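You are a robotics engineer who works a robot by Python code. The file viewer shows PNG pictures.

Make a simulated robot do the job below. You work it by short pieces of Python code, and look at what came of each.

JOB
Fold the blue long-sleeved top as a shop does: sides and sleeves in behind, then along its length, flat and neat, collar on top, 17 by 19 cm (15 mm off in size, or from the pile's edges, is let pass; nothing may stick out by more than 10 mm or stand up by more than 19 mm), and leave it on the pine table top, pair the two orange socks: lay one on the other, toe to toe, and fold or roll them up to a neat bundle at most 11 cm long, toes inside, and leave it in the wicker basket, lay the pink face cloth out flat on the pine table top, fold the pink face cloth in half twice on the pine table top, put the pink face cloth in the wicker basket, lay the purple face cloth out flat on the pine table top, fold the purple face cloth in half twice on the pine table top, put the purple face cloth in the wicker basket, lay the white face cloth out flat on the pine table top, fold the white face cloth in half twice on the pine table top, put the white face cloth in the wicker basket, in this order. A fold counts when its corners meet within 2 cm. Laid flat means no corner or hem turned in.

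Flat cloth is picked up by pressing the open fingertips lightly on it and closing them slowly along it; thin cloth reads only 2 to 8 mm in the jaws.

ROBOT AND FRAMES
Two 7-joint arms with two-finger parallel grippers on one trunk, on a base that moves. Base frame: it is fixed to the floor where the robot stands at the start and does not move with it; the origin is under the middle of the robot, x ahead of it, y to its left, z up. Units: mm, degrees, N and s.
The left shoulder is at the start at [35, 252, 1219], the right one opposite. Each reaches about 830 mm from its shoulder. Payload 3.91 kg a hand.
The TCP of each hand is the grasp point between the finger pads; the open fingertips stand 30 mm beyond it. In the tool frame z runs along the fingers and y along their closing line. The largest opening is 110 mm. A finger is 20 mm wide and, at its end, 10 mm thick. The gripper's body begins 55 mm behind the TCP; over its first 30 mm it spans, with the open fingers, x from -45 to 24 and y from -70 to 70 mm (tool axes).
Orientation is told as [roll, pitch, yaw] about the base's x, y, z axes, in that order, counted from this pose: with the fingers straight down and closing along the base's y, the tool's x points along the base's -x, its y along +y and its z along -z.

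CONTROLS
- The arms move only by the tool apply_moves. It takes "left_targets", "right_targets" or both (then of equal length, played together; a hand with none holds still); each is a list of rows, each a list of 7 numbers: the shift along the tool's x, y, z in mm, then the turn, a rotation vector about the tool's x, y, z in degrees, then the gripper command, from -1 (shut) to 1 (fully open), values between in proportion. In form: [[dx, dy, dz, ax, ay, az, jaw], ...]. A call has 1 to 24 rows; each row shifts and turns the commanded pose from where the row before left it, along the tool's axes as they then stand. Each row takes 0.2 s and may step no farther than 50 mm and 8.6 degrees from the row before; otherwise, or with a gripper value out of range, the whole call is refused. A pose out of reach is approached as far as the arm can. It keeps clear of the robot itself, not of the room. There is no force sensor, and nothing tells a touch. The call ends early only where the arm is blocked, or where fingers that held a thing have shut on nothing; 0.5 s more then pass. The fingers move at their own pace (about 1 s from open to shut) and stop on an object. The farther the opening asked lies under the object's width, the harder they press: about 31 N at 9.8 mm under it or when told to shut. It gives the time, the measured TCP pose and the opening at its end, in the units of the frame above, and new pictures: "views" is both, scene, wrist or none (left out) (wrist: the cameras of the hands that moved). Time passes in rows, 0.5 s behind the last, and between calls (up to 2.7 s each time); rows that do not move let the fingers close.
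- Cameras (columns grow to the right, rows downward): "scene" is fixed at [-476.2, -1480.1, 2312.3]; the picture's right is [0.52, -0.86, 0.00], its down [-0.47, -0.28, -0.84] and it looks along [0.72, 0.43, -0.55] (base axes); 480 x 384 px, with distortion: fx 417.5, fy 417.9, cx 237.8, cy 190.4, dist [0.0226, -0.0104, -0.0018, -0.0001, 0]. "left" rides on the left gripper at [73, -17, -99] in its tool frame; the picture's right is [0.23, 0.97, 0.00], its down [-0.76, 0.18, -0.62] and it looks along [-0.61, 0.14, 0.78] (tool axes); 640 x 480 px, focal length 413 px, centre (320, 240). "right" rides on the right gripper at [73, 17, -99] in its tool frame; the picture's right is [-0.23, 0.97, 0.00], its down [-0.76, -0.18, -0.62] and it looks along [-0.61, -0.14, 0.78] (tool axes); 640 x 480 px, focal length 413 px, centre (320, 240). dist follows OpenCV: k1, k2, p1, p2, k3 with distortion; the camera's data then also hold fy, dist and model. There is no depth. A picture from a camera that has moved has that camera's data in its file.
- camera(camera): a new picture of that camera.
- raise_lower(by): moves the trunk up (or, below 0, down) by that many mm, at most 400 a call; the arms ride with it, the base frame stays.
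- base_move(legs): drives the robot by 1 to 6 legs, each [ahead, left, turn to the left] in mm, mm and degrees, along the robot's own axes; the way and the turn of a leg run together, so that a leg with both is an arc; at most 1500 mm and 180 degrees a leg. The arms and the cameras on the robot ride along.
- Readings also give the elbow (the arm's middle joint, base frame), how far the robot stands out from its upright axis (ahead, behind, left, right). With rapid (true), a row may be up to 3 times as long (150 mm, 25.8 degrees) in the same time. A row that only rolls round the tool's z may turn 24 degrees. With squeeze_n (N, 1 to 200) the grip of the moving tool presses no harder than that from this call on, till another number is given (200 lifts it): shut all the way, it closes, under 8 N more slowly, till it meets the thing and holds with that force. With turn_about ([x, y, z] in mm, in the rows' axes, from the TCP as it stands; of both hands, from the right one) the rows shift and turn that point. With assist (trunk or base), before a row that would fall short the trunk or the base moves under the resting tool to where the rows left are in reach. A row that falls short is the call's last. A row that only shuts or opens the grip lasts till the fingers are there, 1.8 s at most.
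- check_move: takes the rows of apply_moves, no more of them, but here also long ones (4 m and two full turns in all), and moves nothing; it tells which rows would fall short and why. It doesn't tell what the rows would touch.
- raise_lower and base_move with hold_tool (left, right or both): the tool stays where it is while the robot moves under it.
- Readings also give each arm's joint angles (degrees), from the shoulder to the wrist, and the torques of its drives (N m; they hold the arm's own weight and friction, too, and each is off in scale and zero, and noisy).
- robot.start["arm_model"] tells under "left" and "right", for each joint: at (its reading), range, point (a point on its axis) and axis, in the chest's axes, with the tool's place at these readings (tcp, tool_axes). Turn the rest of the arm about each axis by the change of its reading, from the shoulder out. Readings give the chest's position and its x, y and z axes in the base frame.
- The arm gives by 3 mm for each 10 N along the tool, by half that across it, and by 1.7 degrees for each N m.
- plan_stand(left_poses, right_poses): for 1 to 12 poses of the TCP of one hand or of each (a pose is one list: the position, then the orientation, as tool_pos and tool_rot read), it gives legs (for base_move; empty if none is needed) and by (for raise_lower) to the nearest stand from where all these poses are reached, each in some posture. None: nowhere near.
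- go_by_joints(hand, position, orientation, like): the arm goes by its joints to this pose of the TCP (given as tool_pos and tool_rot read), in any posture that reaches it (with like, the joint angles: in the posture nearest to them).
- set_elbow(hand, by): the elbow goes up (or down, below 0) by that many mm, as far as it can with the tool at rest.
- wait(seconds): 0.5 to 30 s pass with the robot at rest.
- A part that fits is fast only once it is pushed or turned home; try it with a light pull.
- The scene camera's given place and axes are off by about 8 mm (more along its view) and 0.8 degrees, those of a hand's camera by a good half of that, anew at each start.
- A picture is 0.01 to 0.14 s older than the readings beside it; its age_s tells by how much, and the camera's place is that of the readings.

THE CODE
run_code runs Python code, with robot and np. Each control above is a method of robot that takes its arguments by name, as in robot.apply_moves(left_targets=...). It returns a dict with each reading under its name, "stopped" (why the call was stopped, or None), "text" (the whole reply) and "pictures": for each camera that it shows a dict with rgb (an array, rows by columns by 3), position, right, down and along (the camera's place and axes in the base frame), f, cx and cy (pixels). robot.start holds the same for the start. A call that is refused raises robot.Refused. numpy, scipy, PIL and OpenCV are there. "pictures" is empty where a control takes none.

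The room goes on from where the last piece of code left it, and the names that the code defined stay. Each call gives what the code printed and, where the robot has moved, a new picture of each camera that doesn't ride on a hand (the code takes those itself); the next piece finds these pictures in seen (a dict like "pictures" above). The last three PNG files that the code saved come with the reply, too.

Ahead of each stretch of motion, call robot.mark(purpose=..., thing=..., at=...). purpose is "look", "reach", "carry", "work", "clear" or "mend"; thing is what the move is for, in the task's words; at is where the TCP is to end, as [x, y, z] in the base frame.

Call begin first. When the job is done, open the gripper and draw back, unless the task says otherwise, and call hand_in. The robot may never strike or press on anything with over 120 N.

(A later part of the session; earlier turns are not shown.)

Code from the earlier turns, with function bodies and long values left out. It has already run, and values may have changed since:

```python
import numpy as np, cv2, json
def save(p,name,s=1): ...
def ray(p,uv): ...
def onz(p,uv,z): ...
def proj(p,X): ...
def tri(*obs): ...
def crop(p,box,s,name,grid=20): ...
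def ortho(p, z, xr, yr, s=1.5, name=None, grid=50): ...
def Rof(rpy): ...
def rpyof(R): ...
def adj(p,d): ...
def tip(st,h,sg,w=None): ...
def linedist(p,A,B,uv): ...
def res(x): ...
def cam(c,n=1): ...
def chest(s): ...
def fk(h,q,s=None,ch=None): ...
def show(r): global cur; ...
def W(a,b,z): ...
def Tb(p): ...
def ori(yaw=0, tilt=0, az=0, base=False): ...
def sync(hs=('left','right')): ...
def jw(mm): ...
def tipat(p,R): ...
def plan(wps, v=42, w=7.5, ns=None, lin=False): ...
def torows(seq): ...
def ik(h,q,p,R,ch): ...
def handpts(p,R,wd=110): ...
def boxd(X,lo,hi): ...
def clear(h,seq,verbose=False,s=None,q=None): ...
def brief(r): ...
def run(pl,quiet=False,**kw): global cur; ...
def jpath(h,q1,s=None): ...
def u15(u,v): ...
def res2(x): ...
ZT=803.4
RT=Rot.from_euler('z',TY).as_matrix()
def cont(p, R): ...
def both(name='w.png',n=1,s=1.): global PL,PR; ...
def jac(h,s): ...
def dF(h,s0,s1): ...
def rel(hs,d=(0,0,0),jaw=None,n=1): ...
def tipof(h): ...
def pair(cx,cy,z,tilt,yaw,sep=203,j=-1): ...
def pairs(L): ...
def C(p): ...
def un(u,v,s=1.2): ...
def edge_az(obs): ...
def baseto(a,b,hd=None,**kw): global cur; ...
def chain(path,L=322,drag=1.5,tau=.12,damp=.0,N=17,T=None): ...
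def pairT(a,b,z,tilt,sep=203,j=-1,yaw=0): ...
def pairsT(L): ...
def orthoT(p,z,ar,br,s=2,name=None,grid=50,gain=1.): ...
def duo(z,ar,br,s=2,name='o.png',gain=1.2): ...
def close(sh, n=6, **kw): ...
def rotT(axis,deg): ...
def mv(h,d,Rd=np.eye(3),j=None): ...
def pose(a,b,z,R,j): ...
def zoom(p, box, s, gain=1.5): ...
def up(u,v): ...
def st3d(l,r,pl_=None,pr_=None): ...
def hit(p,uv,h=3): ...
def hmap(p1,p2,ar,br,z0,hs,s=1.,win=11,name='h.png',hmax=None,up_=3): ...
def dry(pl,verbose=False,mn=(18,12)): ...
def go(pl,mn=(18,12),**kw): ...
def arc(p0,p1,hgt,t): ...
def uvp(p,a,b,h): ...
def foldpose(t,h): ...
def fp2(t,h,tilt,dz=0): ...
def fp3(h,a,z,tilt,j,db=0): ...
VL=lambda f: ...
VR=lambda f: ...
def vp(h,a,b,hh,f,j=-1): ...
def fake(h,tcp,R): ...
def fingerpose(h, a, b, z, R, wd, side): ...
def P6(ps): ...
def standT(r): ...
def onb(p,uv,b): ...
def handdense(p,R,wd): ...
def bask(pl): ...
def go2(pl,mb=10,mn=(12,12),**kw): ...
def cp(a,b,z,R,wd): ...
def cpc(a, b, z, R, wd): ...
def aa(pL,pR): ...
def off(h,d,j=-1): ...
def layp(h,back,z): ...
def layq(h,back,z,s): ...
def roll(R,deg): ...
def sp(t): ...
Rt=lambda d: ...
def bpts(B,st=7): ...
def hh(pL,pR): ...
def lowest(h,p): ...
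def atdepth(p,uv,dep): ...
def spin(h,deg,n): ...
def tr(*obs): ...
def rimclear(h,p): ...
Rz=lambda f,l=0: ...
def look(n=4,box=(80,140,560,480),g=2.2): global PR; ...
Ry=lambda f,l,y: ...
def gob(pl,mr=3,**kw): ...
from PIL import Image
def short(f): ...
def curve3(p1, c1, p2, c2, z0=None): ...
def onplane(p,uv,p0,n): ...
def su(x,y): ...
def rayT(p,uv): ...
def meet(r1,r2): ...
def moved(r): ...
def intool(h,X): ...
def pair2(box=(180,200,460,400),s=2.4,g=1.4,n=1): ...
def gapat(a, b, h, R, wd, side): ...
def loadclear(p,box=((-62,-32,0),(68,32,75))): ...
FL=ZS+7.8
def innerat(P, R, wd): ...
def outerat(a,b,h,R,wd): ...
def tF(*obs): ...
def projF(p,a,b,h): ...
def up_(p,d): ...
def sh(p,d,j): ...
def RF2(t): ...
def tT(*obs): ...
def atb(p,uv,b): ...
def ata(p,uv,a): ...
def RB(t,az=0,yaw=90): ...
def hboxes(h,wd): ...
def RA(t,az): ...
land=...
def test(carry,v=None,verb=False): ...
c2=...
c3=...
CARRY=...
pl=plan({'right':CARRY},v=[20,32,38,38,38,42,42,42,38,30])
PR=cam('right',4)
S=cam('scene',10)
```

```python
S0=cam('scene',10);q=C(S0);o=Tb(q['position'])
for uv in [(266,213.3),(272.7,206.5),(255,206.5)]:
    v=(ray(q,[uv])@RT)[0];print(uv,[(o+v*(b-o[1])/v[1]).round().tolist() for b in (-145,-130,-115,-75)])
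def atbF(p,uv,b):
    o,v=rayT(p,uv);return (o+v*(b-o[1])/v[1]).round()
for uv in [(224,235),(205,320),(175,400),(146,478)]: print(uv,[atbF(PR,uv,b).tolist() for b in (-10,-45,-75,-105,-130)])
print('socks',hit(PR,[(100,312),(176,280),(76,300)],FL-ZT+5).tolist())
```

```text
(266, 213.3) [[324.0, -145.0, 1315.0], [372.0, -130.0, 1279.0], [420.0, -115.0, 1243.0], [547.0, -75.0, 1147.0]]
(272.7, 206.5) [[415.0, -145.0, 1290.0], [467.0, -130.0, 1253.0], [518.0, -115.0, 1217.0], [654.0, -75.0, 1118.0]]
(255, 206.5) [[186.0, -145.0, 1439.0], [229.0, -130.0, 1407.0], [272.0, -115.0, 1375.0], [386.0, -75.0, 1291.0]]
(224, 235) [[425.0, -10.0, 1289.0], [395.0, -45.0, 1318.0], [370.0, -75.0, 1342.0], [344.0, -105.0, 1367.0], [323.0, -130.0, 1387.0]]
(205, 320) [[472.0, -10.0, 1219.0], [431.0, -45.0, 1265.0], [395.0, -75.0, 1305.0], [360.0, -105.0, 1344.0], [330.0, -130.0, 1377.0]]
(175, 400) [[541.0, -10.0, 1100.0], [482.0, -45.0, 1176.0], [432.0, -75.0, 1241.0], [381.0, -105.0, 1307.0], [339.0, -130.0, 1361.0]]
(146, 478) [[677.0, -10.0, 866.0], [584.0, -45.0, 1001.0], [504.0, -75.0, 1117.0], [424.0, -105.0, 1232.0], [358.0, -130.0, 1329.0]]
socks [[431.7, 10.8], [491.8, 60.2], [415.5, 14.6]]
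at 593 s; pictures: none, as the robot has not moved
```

```python
wr=[pose(490,-78,FL+132,RB(50,-3),-1),pose(519,-79,FL+108,RB(47,-4),-1),pose(492,-79,FL+94,RB(44,-5),-1),pose(466,-79,FL+80,RB(39,-6),-1),pose(448,-79,FL+60,RB(32,-7),-1)]
pl=plan({'right':wr},v=[30,20,16,16,16])
gob(pl)
PR=cam('right',4);PR['cam']='right';Image.fromarray(zoom(PR,(0,100,640,480),2,1.8)).save('z1.png')
S=cam('scene',10);S['rgb']=np.clip(S['rgb']*2.0,0,255).astype(np.uint8);crop(S,(195,150,295,245),10,'s.png')
```

```text
rim 22
right min clear shelf/upper/table/wall [ 61.  52. 412.  77.] ikerr 0.1 q_end [ 98.  51. -57.  56.  66. -85. -91.] elb [ 492. -810. 1276.]
rows 10 room 52 arm-arm 384.0 384.0 at 0 | every row is in reach | OK
t 595.7 stopped None
  left tip(T) [111.1 574.7 925.1] dev [ 1.  -0.3 -0.3] 0.3 w 30.6 elb(T) [  42.  963. 1216.] q [89, 54, -110, 132, 73, -46, -10] tq [14.1, 0.1, 6.4, 3.5, 0.0, 0.4, 0.1]
  right tip(T) [ 448.3  -78.6 1219.4] dev [ 0.1  0.2 -0.9] 0.6 w 9.6 elb(T) [  53.  -36. 1276.] q [98, 51, -58, 56, 67, -85, -91] tq [20.3, 0.9, 6.1, 3.1, -0.1, 0.3, -0.1]
at 597 s; pictures: scene, z1.png, s.png
```

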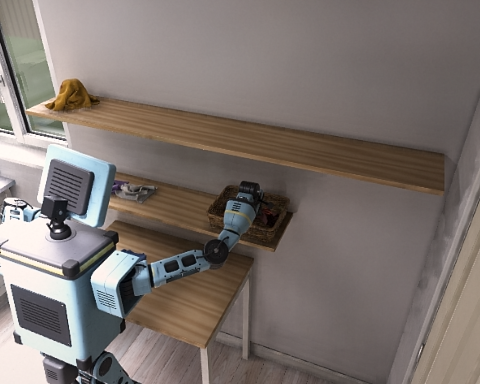

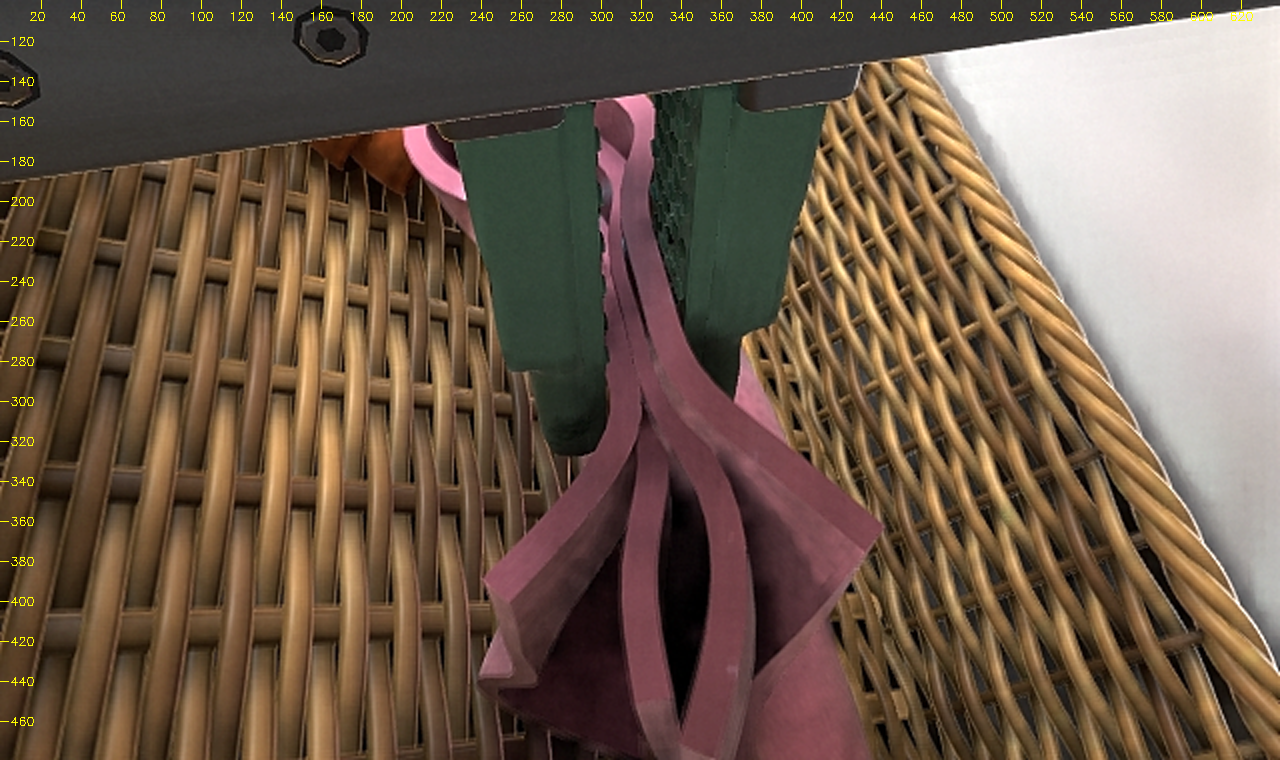

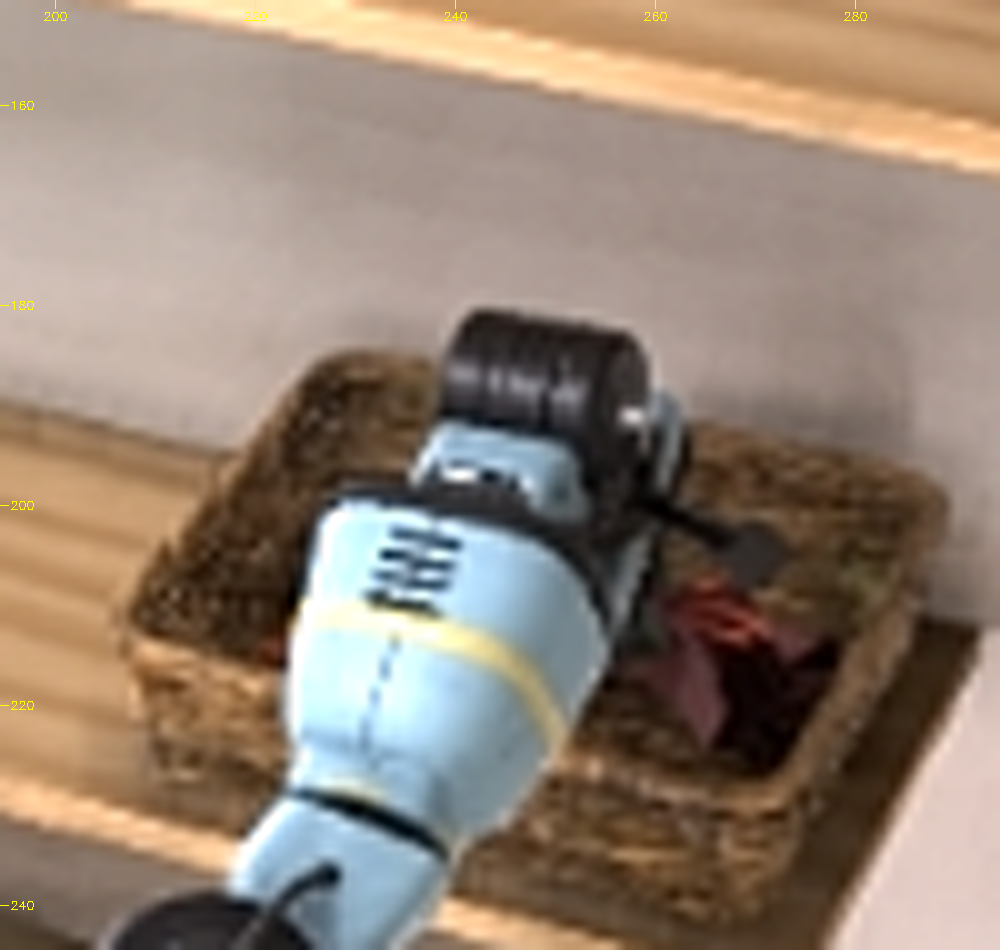

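```python
wr=[pose(441,-79,FL+38,RB(26,-8),-1),pose(443,-79,FL+17,RB(23,-9),-1)]
pl=plan({'right':wr},v=[14,12])
gob(pl)
PR=cam('right',4);PR['cam']='right';Image.fromarray(zoom(PR,(0,100,640,480),2,1.8)).save('z1.png')
S=cam('scene',10);S['rgb']=np.clip(S['rgb']*2.0,0,255).astype(np.uint8);crop(S,(225,185,295,245),14,'s.png')
```

```text
rim 9
right min clear shelf/upper/table/wall [ 20.  91. 411. 128.] ikerr 0.3 q_end [ 98.  47. -60.  47.  67. -89. -94.] elb [ 507. -790. 1276.]
rows 4 room 73 arm-arm 384.0 384.0 at 0 | every row is in reach | OK
t 598.7 stopped None
  left tip(T) [111.  575.  925.1] dev [ 0.9 -0.  -0.3] 0.3 w 30.6 elb(T) [  42.  963. 1216.] q [89, 54, -110, 132, 73, -46, -10] tq [13.4, -0.2, 6.4, 3.3, 0.1, 0.5, 0.0]
  right tip(T) [ 443.   -77.6 1178.7] dev [-0.   1.3  1.4] 0.2 w 9.9 elb(T) [  72.  -17. 1275.] q [98, 47, -60, 47, 66, -89, -95] tq [19.0, 1.6, 4.6, 2.8, -0.2, 0.1, -0.0]
at 599 s; pictures: scene, z1.png, s.png
```

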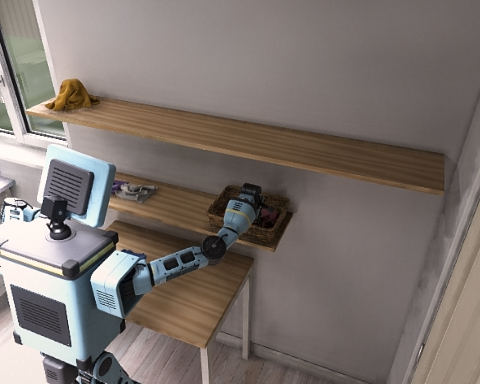

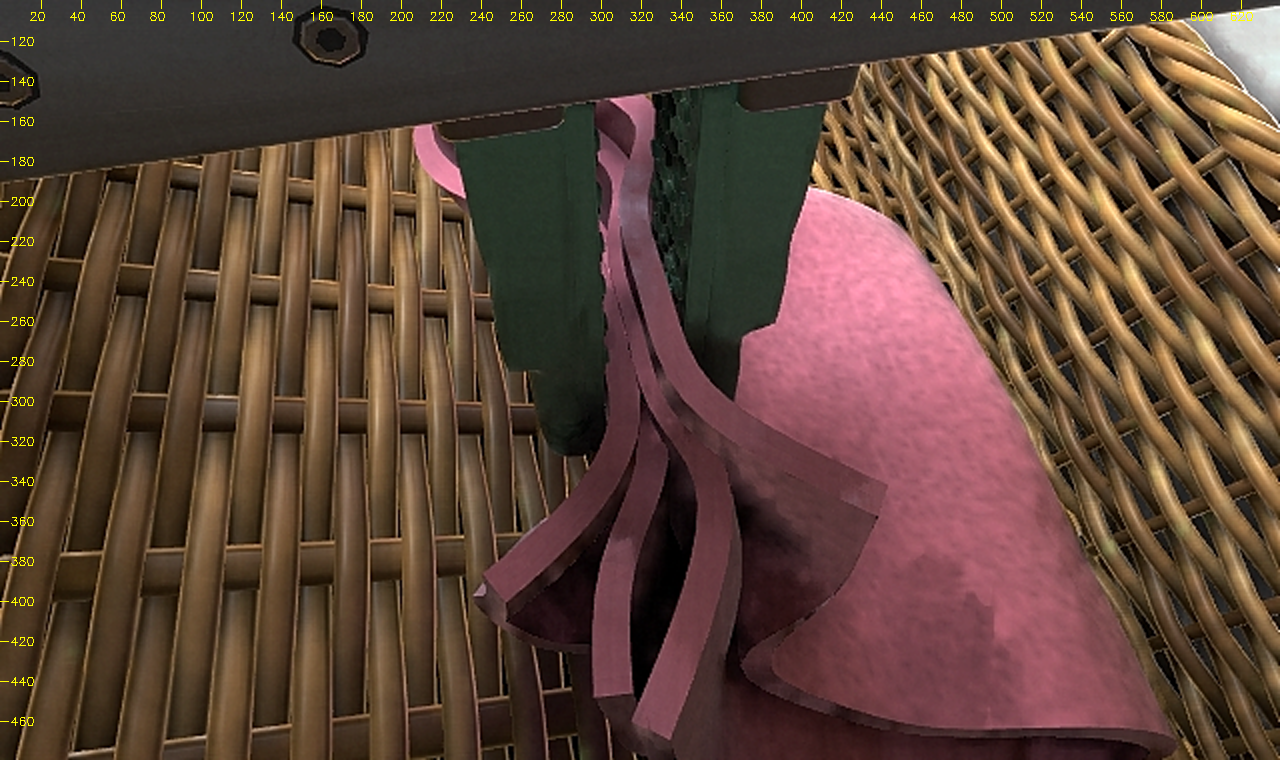

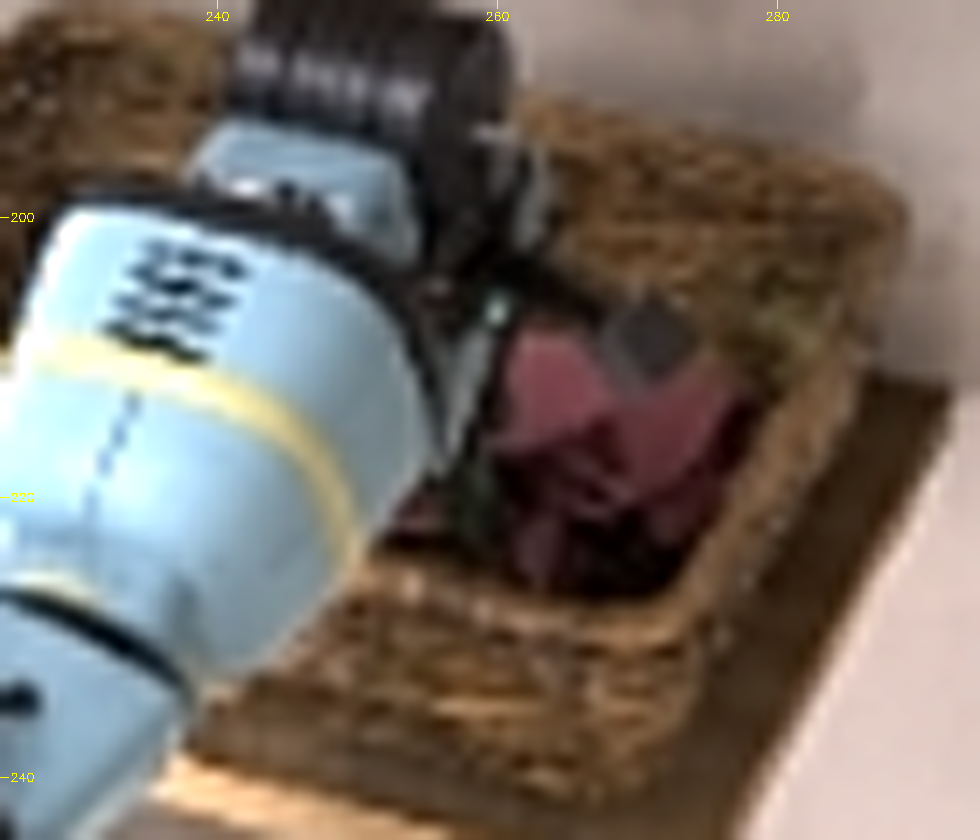

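```python
w1=pose(434,-79,FL+23,RB(19,-11),jw(38))
pl=plan({'right':[pose(443,-79,FL+18.5,RB(22,-9),jw(16)),w1]},ns=[2,3],lin=True)
robot.mark(purpose='clear',thing='pink face cloth',at=w1[0].tolist())
gob(pl,quiet=True)
wr=[pose(424,-80,FL+50,RB(21,-11),jw(40)),pose(425,-92,FL+100,RB(28,-30,88),jw(44))]
gob(plan({'right':wr},v=20))
PR=cam('right',6);PR['cam']='right';PF1=PR;Image.fromarray(zoom(PR,(100,140,640,480),2.4,1.8)).save('z1.png')
S=cam('scene',10);S['rgb']=np.clip(S['rgb']*2.0,0,255).astype(np.uint8);crop(S,(225,185,295,245),14,'s.png')
```

```text
rim 10
right min clear shelf/upper/table/wall [ 19. 107. 410. 126.] ikerr 0.1 q_end [101.  45. -61.  42.  66. -93. -97.] elb [ 513. -778. 1286.]
rows 5 room 74 arm-arm 384.0 384.0 at 0 | every row is in reach | OK
rim 10
right min clear shelf/upper/table/wall [ 20.  43. 416. 129.] ikerr 0.0 q_end [106.  48. -63.  53.  59. -96. -91.] elb [ 500. -794. 1309.]
rows 4 room 43 arm-arm 384.0 384.0 at 0 | every row is in reach | OK
t 601.7 stopped None
  left tip(T) [111.2 574.9 924.9] dev [ 1.1 -0.1 -0.5] 0.3 w 30.6 elb(T) [  42.  963. 1216.] q [89, 54, -110, 132, 73, -46, -10] tq [14.0, -0.0, 6.4, 3.8, 0.0, 0.4, 0.1]
  right tip(T) [ 425.6  -91.2 1259.6] dev [ 0.7  0.7 -0.7] 0.2 w 45.0 elb(T) [  66.  -19. 1307.] q [106, 47, -62, 52, 58, -96, -91] tq [20.1, -0.5, 5.3, 3.0, -0.3, 0.3, 0.1]
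at 602 s; pictures: scene, z1.png, s.png
```

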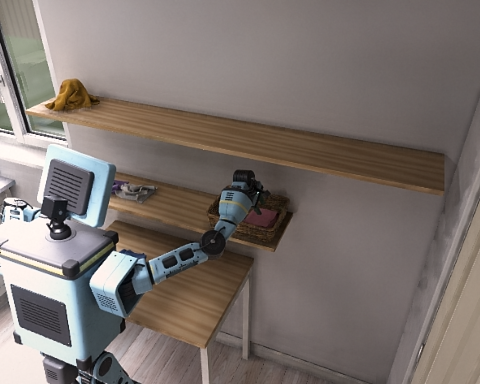

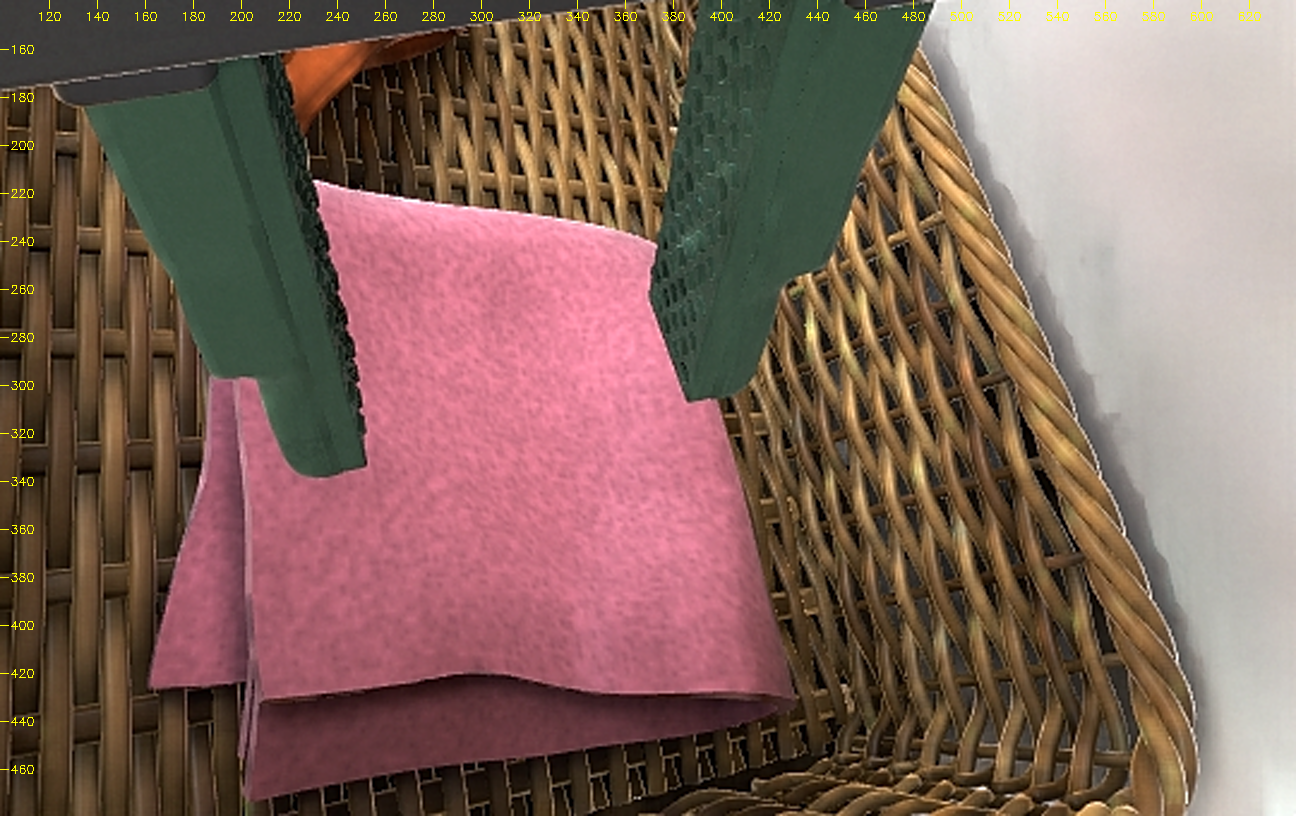

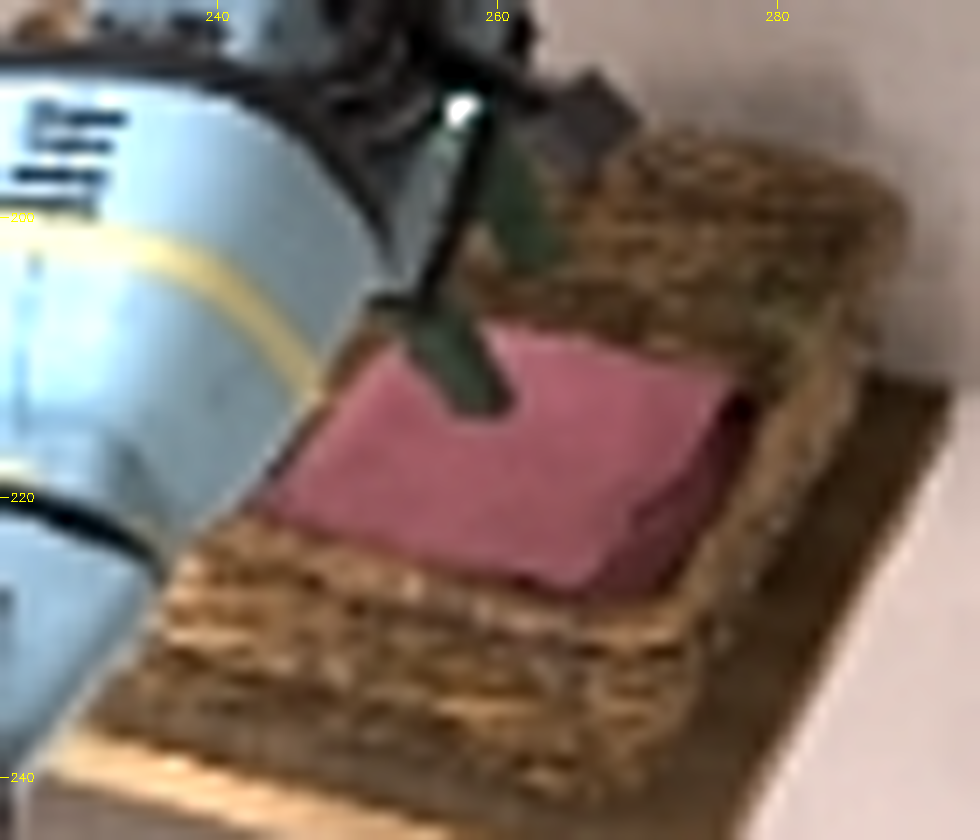

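```python
dS=FL-ZT
Image.fromarray(zoom(PF1,(140,380,260,480),9,2.2)).save('z1.png')
for n,uv,hs in [('L1',(162,426),(3,8)),('L2',(199,455),(8,14)),('L3',(202,473),(10,16)),('L4',(208,431),(18,26))]:
    print(n,[hit(PF1,[uv],dS+h)[0].tolist() for h in hs])
orthoT(PF1,FL+10,(380,590),(-170,30),4.5,'o.png',grid=20,gain=1.8)
```

```text
L1 [[389.0, -118.5], [388.2, -118.9]]
L2 [[403.8, -133.9], [402.5, -133.8]]
L3 [[404.2, -141.3], [402.8, -141.1]]
L4 [[406.2, -124.9], [404.3, -125.3]]
at 602 s; pictures: z1.png, o.png
```

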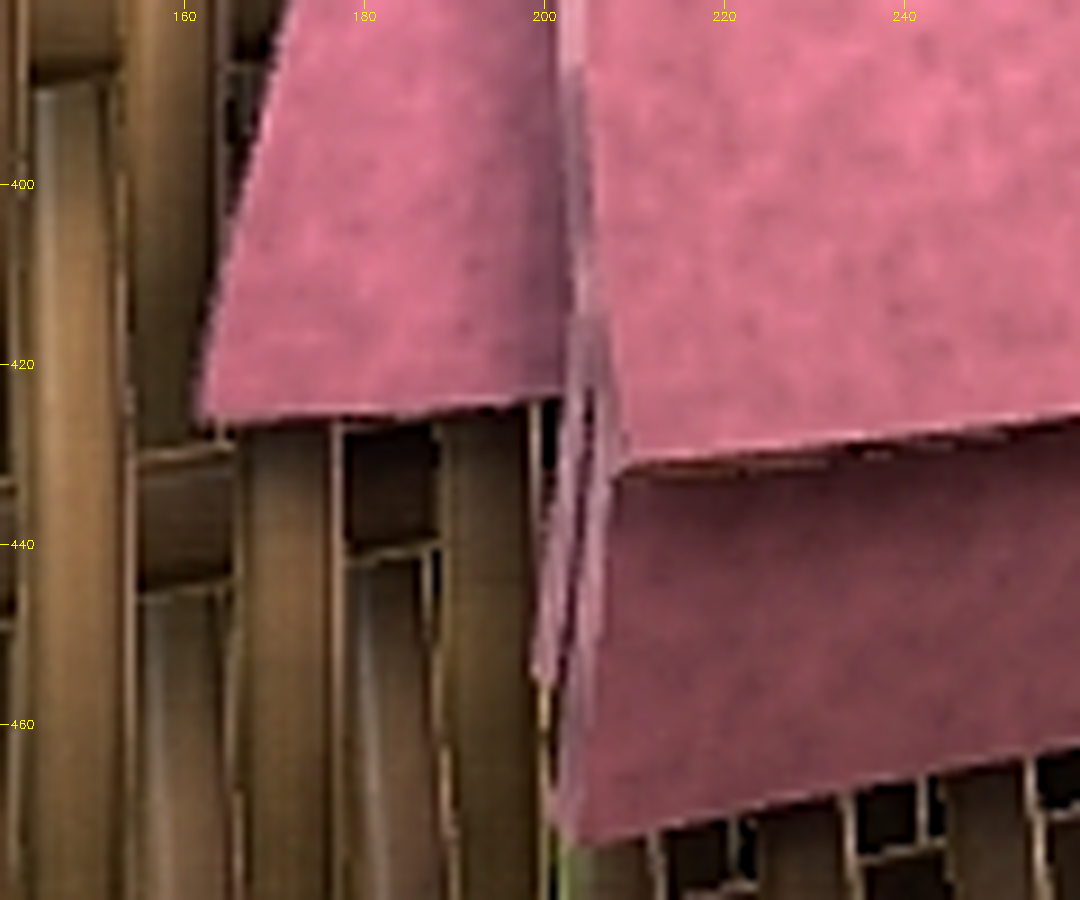

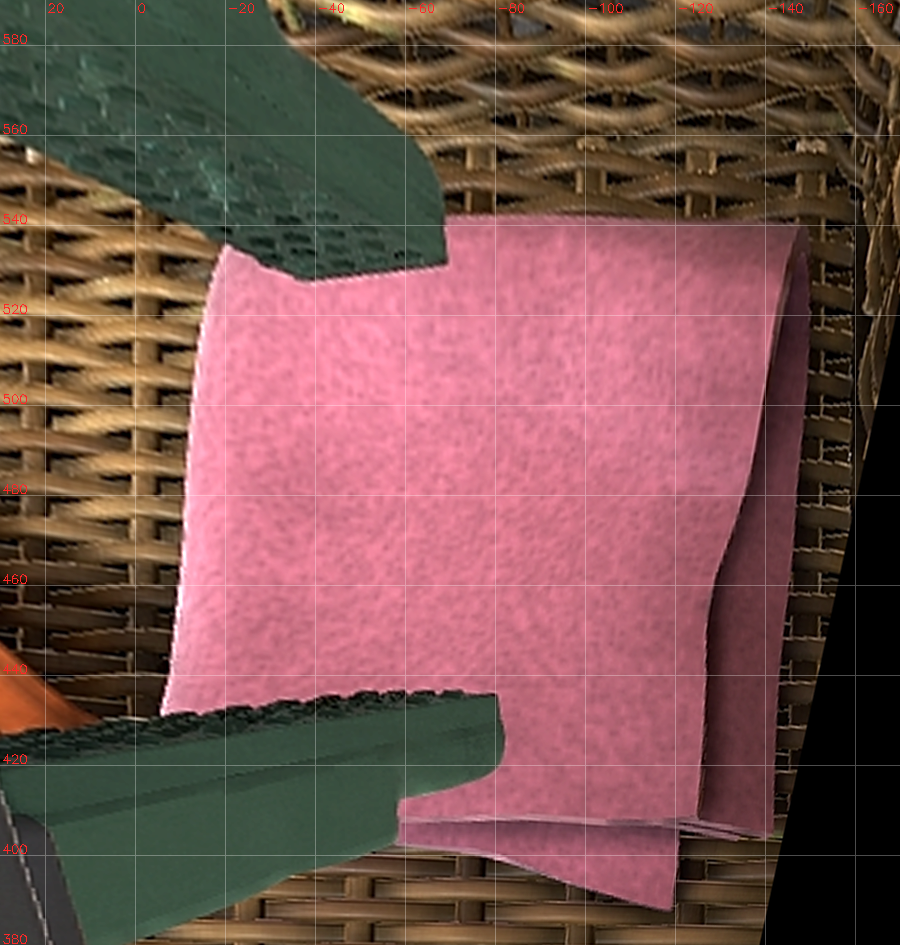

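```python
def lowc(a,b,z,R,wd):
    # lowest fingertip corner at (a,b,z)
    c=min([R@np.array([x,y,0]) for x in(-9.6,9.6) for y in(-wd/2-8,wd/2+8)],key=lambda v:v[2])
    return (tipat(W(a,b,z)-c,R),R,jw(wd))
Rx_=ori(90,22,-42)
wr=[lowc(393,-108,FL+45,ori(89,24,-38),70),lowc(394,-110,FL+12,Rx_,76)]
pl=plan({'right':wr},v=[22,14])
test_=plan({'right':wr+[lowc(395,-110,FL+1,Rx_,76),lowc(398.5,-124,FL+1,Rx_,76)]},v=[22,14,8,6])
print(dry(test_,mn=(12,12)),[rimclear('right',p) for p in test_['right'][-4:]])
```

```text
right min clear shelf/upper/table/wall [  8.  43. 418. 114.] ikerr 0.3 q_end [ 104.   39.  -65.   28.   56.  -88. -105.] elb [ 528. -748. 1301.]
rows 9 room 59 arm-arm 384.0 384.0 at 0 | every row is in reach | OK
True [(14, [357.0, -50.0, 94.0]), (14, [358.0, -51.0, 92.0]), (15, [351.0, -51.0, 101.0]), (16, [353.0, -59.0, 101.0])]
at 602 s; pictures: scene
```

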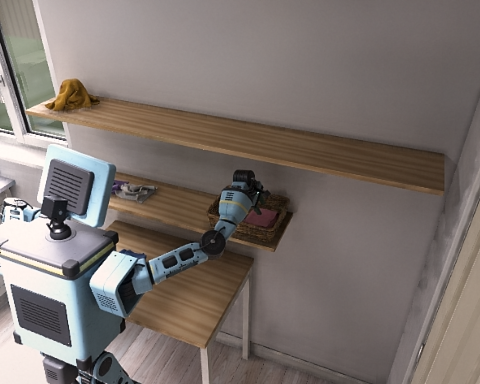

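```python
Rx_=ori(90,25,-40)
wr=[lowc(393,-108,FL+45,ori(89,26,-37),80),lowc(394,-110,FL+12,Rx_,88)]
test_=plan({'right':wr+[lowc(395,-110,FL+1,Rx_,88),lowc(398.5,-124,FL+1,Rx_,88)]},v=[22,14,8,6])
ok=dry(test_,mn=(12,12));print([rimclear('right',p) for p in test_['right'][-4:]])
assert ok and min(rimclear('right',p)[0] for p in test_['right'])>=6
robot.mark(purpose='mend',thing='pink face cloth',at=test_['right'][-1][0].tolist())
gob(plan({'right':wr},v=[22,14]))
PF2=cam('right',8);PF2['cam']='right';Image.fromarray(zoom(PF2,(60,160,400,440),3.6,2.2)).save('z1.png')
```

```text
right min clear shelf/upper/table/wall [  8.  43. 416. 104.] ikerr 0.2 q_end [ 102.   42.  -65.   35.   56.  -87. -102.] elb [ 522. -763. 1293.]
rows 9 room 59 arm-arm 384.0 384.0 at 0 | every row is in reach | OK
[(11, [355.0, -106.0, 88.0]), (12, [356.0, -107.0, 87.0]), (13, [357.0, -112.0, 87.0]), (15, [359.0, -120.0, 87.0])]
rim 12
right min clear shelf/upper/table/wall [ 19.  43. 419. 109.] ikerr 0.2 q_end [102.  43. -64.  41.  56. -90. -98.] elb [ 517. -771. 1292.]
rows 5 room 58 arm-arm 384.0 384.0 at 0 | every row is in reach | OK
t 603.3 stopped None
  left tip(T) [111.1 574.6 924.9] dev [ 1.  -0.4 -0.5] 0.3 w 30.6 elb(T) [  42.  963. 1216.] q [89, 54, -110, 132, 73, -46, -11] tq [14.3, -0.0, 6.6, 3.8, -0.0, 0.3, 0.1]
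  right tip(T) [ 443.6 -116.2 1191.5] dev [ 1.   0.6 -0.2] 0.2 w 87.9 elb(T) [  85.    1. 1295.] q [103, 43, -67, 40, 58, -89, -98] tq [21.5, 0.2, 4.8, 2.4, -0.3, 0.3, -0.0]
at 603 s; pictures: scene, z1.png
```

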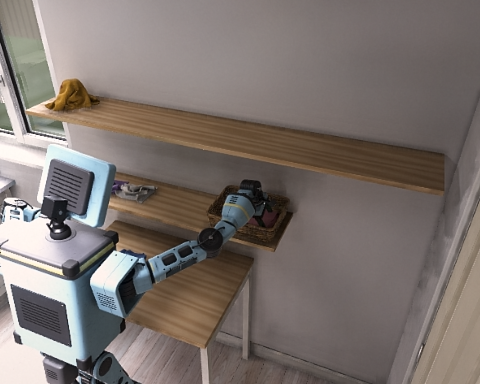

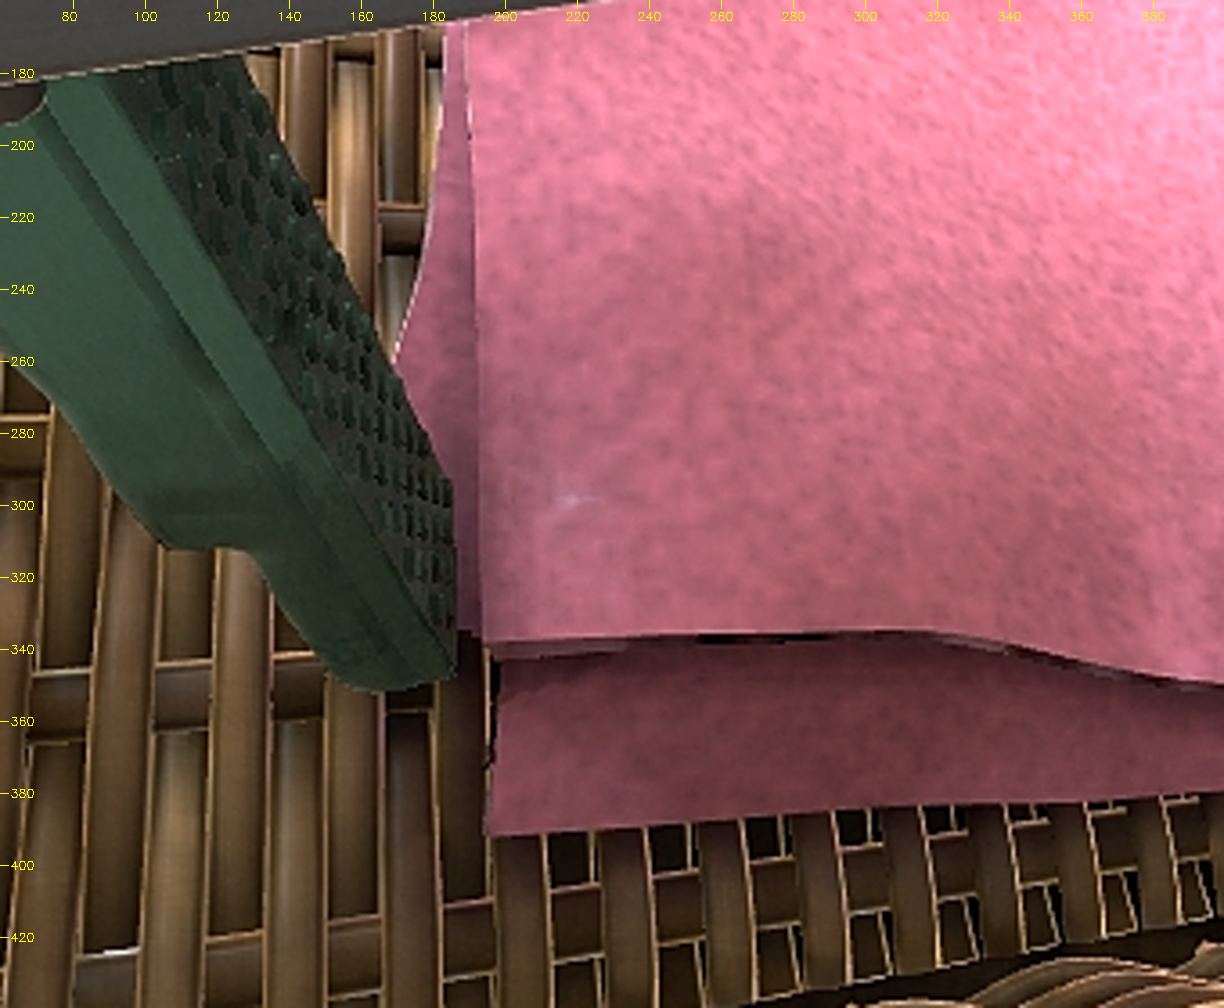

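```python
print('L4',tF((PF1,(208.5,431)),(PF2,(194,337.5))))
print('L3',tF((PF1,(203,473)),(PF2,(195,392))))
print('L2',tF((PF1,(199.5,455)),(PF2,(194.5,374))))
for h in (0,3,6): print(h,hit(PF2,[(188,335),(170,258),(180,210),(183,170)],dS+h).tolist(),hit(PF1,[(198,424),(162,426),(176,370),(185,335)],dS+h).tolist())
```

```text
L4 (array([ 403.7, -125.6,   27.7]), [0.4, 0.4])
L3 (array([ 404.8, -141.1,   11. ]), [0.4, 0.4])
L2 (array([ 406.4, -133.7,   -1.3]), [0.3, 0.3])
0 [[404.8, -119.2], [399.1, -87.7], [403.6, -65.8], [405.6, -45.5]] [[406.1, -120.2], [389.4, -118.3], [396.9, -93.3], [402.3, -75.7]]
3 [[404.4, -119.8], [398.9, -88.9], [403.3, -67.4], [405.2, -47.5]] [[405.4, -120.4], [389.0, -118.5], [396.4, -93.8], [401.7, -76.5]]
6 [[404.1, -120.4], [398.6, -90.1], [403.0, -69.0], [404.9, -49.4]] [[404.7, -120.6], [388.5, -118.7], [395.8, -94.4], [401.1, -77.3]]
at 603 s; pictures: none, as the robot has not moved
```

```python
gob(plan({'right':[lowc(394,-108.5,FL+0.5,Rx_,88)]},ns=[2]))
gob(plan({'right':[lowc(398,-123,FL+0.5,Rx_,88)]},ns=[4]))
PF3=cam('right',8);PF3['cam']='right';Image.fromarray(zoom(PF3,(60,160,400,440),3.6,2.2)).save('z1.png')
```

```text
rim 10
right min clear shelf/upper/table/wall [  7. 107. 417. 109.] ikerr 0.0 q_end [101.  44. -67.  43.  58. -89. -96.] elb [ 514. -777. 1287.]
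rows 2 room 69 arm-arm 384.0 384.0 at 0 | every row is in reach | OK
t 604.1 stopped None
  left tip(T) [110.9 575.1 925.1] dev [ 0.8  0.1 -0.3] 0.3 w 30.6 elb(T) [  42.  963. 1216.] q [89, 54, -110, 132, 73, -46, -11] tq [13.5, -0.3, 6.2, 3.4, 0.0, 0.5, 0.1]
  right tip(T) [ 443.1 -114.6 1182.1] dev [0.6 0.8 1.9] 0.3 w 87.6 elb(T) [  84.   -2. 1289.] q [102, 44, -67, 42, 58, -89, -97] tq [18.4, -0.0, 4.6, 2.9, 0.1, 0.1, 0.1]
rim 10
right min clear shelf/upper/table/wall [  7. 118. 417. 105.] ikerr 0.2 q_end [ 103.   42.  -67.   35.   58.  -86. -101.] elb [ 520. -763. 1295.]
rows 4 room 69 arm-arm 384.0 384.0 at 0 | every row is in reach | OK
t 605.2 stopped None
  left tip(T) [110.9 575.1 925. ] dev [ 0.8  0.1 -0.4] 0.3 w 30.6 elb(T) [  42.  963. 1216.] q [89, 54, -110, 132, 73, -46, -11] tq [14.4, 0.7, 6.5, 3.7, 0.0, 0.4, 0.1]
  right tip(T) [ 446.5 -127.2 1181.8] dev [0.  2.6 1.7] 0.4 w 87.6 elb(T) [  91.    8. 1295.] q [103, 42, -67, 34, 57, -87, -101] tq [19.4, 0.6, 3.7, 2.5, -0.4, 0.5, -0.0]
at 605 s; pictures: scene, z1.png
```

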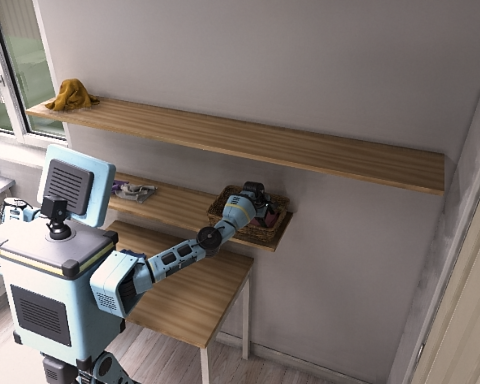

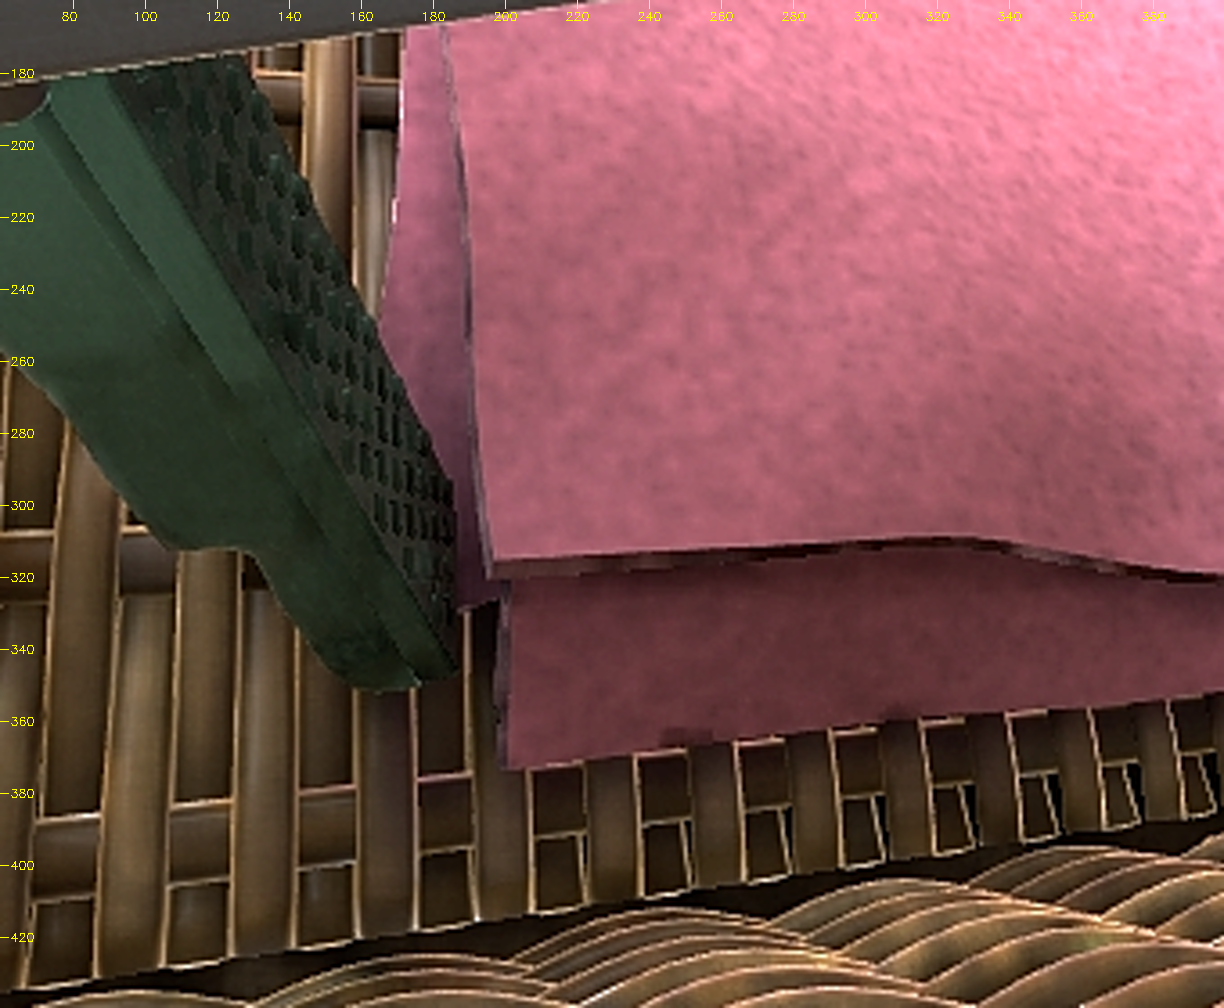

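```python
print('L1',hit(PF3,[(188,328),(166,248),(171,200)],dS+3).tolist())
print('L2',hit(PF3,[(198,357)],dS+7).tolist())
print('L3',hit(PF3,[(201,373),(398,352)],dS+11).tolist(),'before',hit(PF2,[(195,392),(398,379)],dS+11).tolist())
print('L4',hit(PF3,[(197,314.5)],dS+27).tolist())
Image.fromarray(zoom(PF3,(0,100,640,480),2,2.0)).save('z1.png')
```

```text
L1 [[406.3, -130.5], [399.7, -99.9], [402.0, -79.3]]
L2 [[408.7, -141.5]]
L3 [[408.9, -147.2], [484.4, -148.5]] before [[405.0, -140.8], [485.2, -146.7]]
L4 [[406.5, -132.0]]
at 605 s; pictures: z1.png
```

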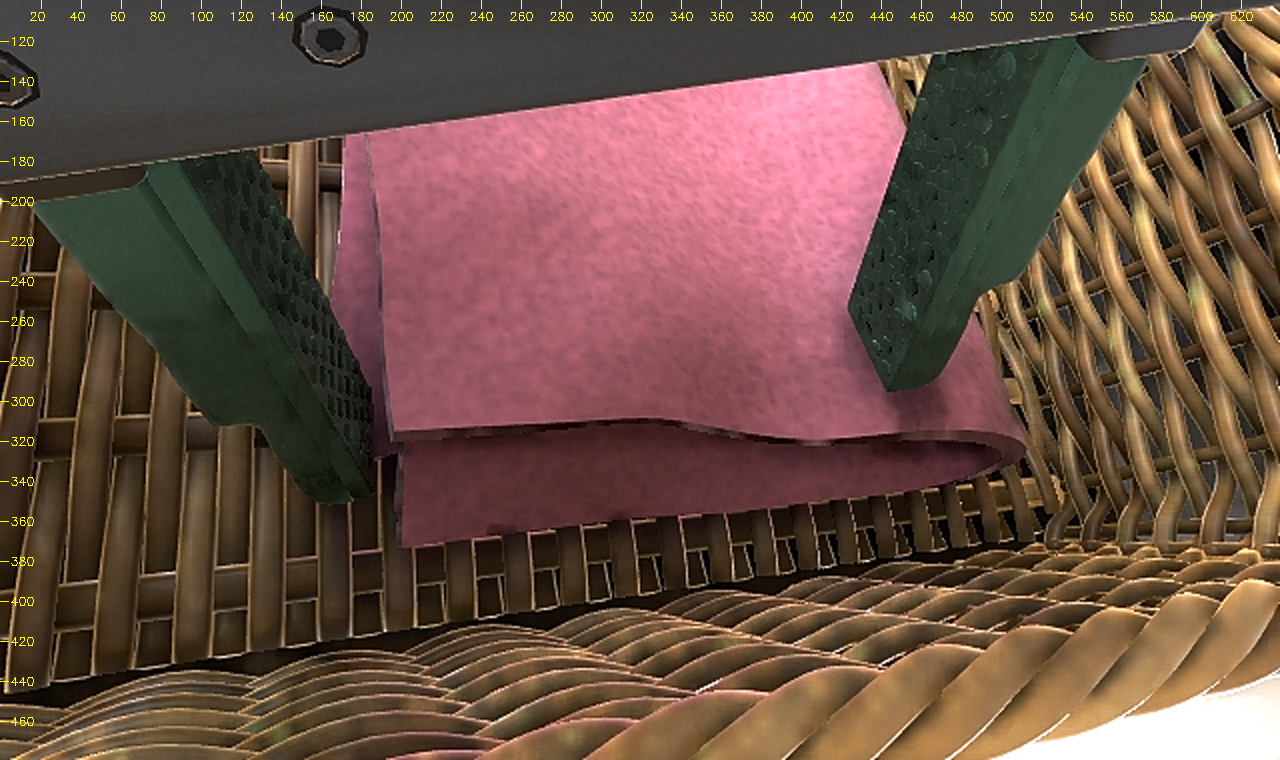

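```python
Ry=ori(90,26,-50)
s1=lowc(393.5,-126,FL+8,ori(90,25.5,-46),82);s2=lowc(393,-125.5,FL+0.5,Ry,77)
far=s2[0]+30*Ry[:,2]-(77/2+4)*Ry[:,1];print('far finger',Tb(far)-[0,0,FL])
Ry2=rotT((0,0,1),4.5)@Ry
s3=lowc(400,-133,FL+0.5,Ry2,70)
far=s3[0]+30*Ry2[:,2]-(70/2+4)*Ry2[:,1];print('far finger',Tb(far)-[0,0,FL])
up0=lowc(397,-123,FL+8,Rx_,88)
pl=plan({'right':[up0,s1,s2,s3]},ns=[1,2,2,4],lin=True)
print(dry(pl,mn=(12,12)),[rimclear('right',p)[0] for p in pl['right']])
```

```text
far finger [ 477.8  -130.09   28.8 ]
far finger [ 478.24 -131.8    26.83]
right min clear shelf/upper/table/wall [  7. 111. 418. 105.] ikerr 0.1 q_end [ 102.   43.  -68.   38.   56.  -87. -104.] elb [ 517. -771. 1290.]
rows 9 room 65 arm-arm 384.0 384.0 at 0 | every row is in reach | OK
True [14, 14, 13, 13, 12, 7, 7, 6, 6, 6]
at 605 s; pictures: scene
```

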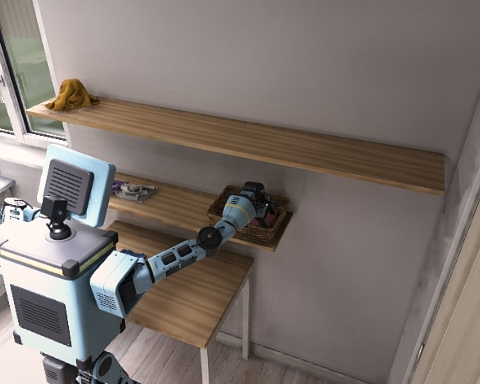

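```python
gob(plan({'right':[up0,s1,s2]},ns=[1,2,2],lin=True))
PF4=cam('right',8);PF4['cam']='right'
gob(plan({'right':[s3]},ns=[4],lin=True))
PF5=cam('right',8);PF5['cam']='right'
Image.fromarray(np.hstack([zoom(p,(100,180,480,420),2.2,2.2) for p in (PF4,PF5)])).save('z1.png')
```

```text
rim 7
right min clear shelf/upper/table/wall [  7. 111. 418. 105.] ikerr 0.1 q_end [102.  44. -69.  40.  55. -89. -98.] elb [ 517. -771. 1289.]
rows 5 room 66 arm-arm 384.0 384.0 at 0 | every row is in reach | OK
t 606.8 stopped None
  left tip(T) [110.8 575.  925. ] dev [ 0.7 -0.  -0.4] 0.3 w 30.6 elb(T) [  42.  963. 1216.] q [89, 54, -110, 132, 73, -46, -11] tq [13.6, -0.2, 6.3, 3.5, 0.0, 0.4, 0.1]
  right tip(T) [ 437.4 -130.8 1178.6] dev [0.5 1.3 1.5] 0.4 w 75.6 elb(T) [  86.    1. 1290.] q [102, 43, -68, 39, 55, -89, -99] tq [18.8, -0.4, 3.9, 1.8, 0.1, 0.0, 0.0]
rim 6
right min clear shelf/upper/table/wall [  7. 123. 417. 119.] ikerr 0.1 q_end [ 102.   43.  -68.   38.   56.  -87. -104.] elb [ 517. -771. 1289.]
rows 4 room 65 arm-arm 384.0 384.0 at 0 | every row is in reach | OK
t 607.9 stopped None
  left tip(T) [110.9 575.2 925.1] dev [ 0.8  0.2 -0.3] 0.3 w 30.6 elb(T) [  42.  963. 1216.] q [89, 54, -110, 132, 73, -46, -11] tq [13.8, 0.4, 6.4, 3.5, 0.1, 0.4, 0.1]
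  right tip(T) [ 441.3 -134.2 1178.2] dev [0.1 2.5 2.1] 0.1 w 71.7 elb(T) [  84.   -1. 1289.] q [102, 44, -68, 39, 56, -87, -104] tq [18.8, 1.0, 4.2, 2.3, -0.2, 0.4, -0.1]
at 608 s; pictures: scene, z1.png
```

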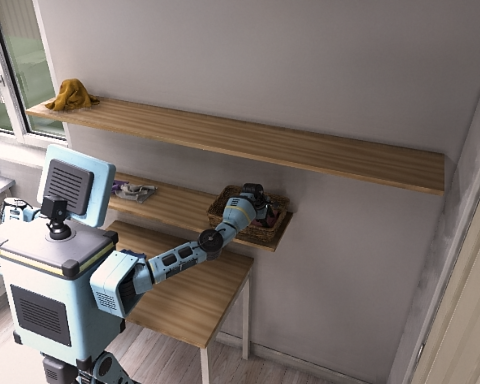

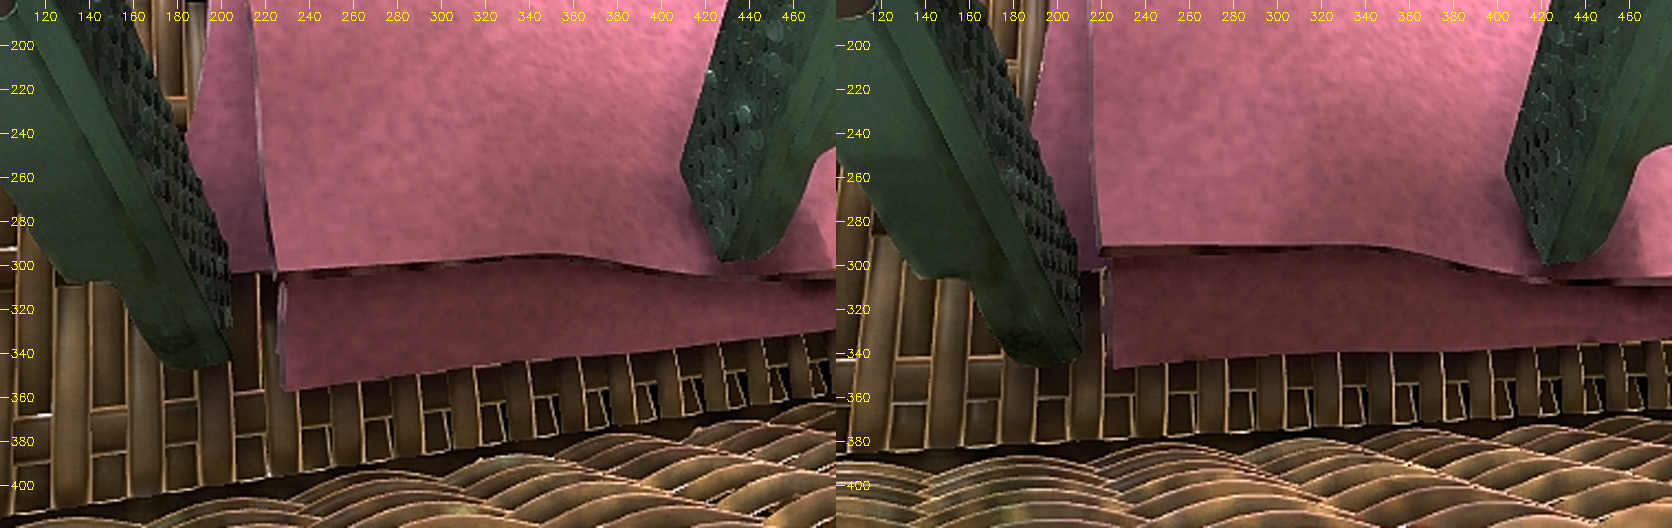

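```python
wr=[mv('right',(-1,1,22)),pose(425,-92,FL+100,RB(28,-30,88),jw(60))]
robot.mark(purpose='clear',thing='pink face cloth',at=wr[-1][0].tolist())
gob(plan({'right':wr},v=[14,24]))
PF6=cam('right',8);PF6['cam']='right';Image.fromarray(zoom(PF6,(120,360,280,480),7,2.2)).save('z1.png')
orthoT(PF6,FL+10,(380,590),(-170,30),4.5,'o.png',grid=20,gain=1.8)
```

```text
rim 6
right min clear shelf/upper/table/wall [  7.  43. 418. 119.] ikerr 0.2 q_end [107.  48. -64.  53.  59. -95. -91.] elb [ 499. -794. 1310.]
rows 5 room 43 arm-arm 384.0 384.0 at 0 | every row is in reach | OK
t 609.4 stopped None
  left tip(T) [111.  574.9 925. ] dev [ 0.9 -0.1 -0.4] 0.3 w 30.6 elb(T) [  42.  963. 1216.] q [89, 54, -110, 132, 73, -46, -11] tq [14.1, -0.1, 6.5, 3.8, -0.0, 0.4, 0.1]
  right tip(T) [ 425.   -91.1 1260. ] dev [-0.1  0.9 -0.4] 0.5 w 59.7 elb(T) [  64.  -21. 1307.] q [106, 48, -62, 53, 58, -96, -91] tq [20.7, -1.4, 6.0, 2.5, -0.2, 0.4, -0.0]
at 609 s; pictures: scene, z1.png, o.png
```

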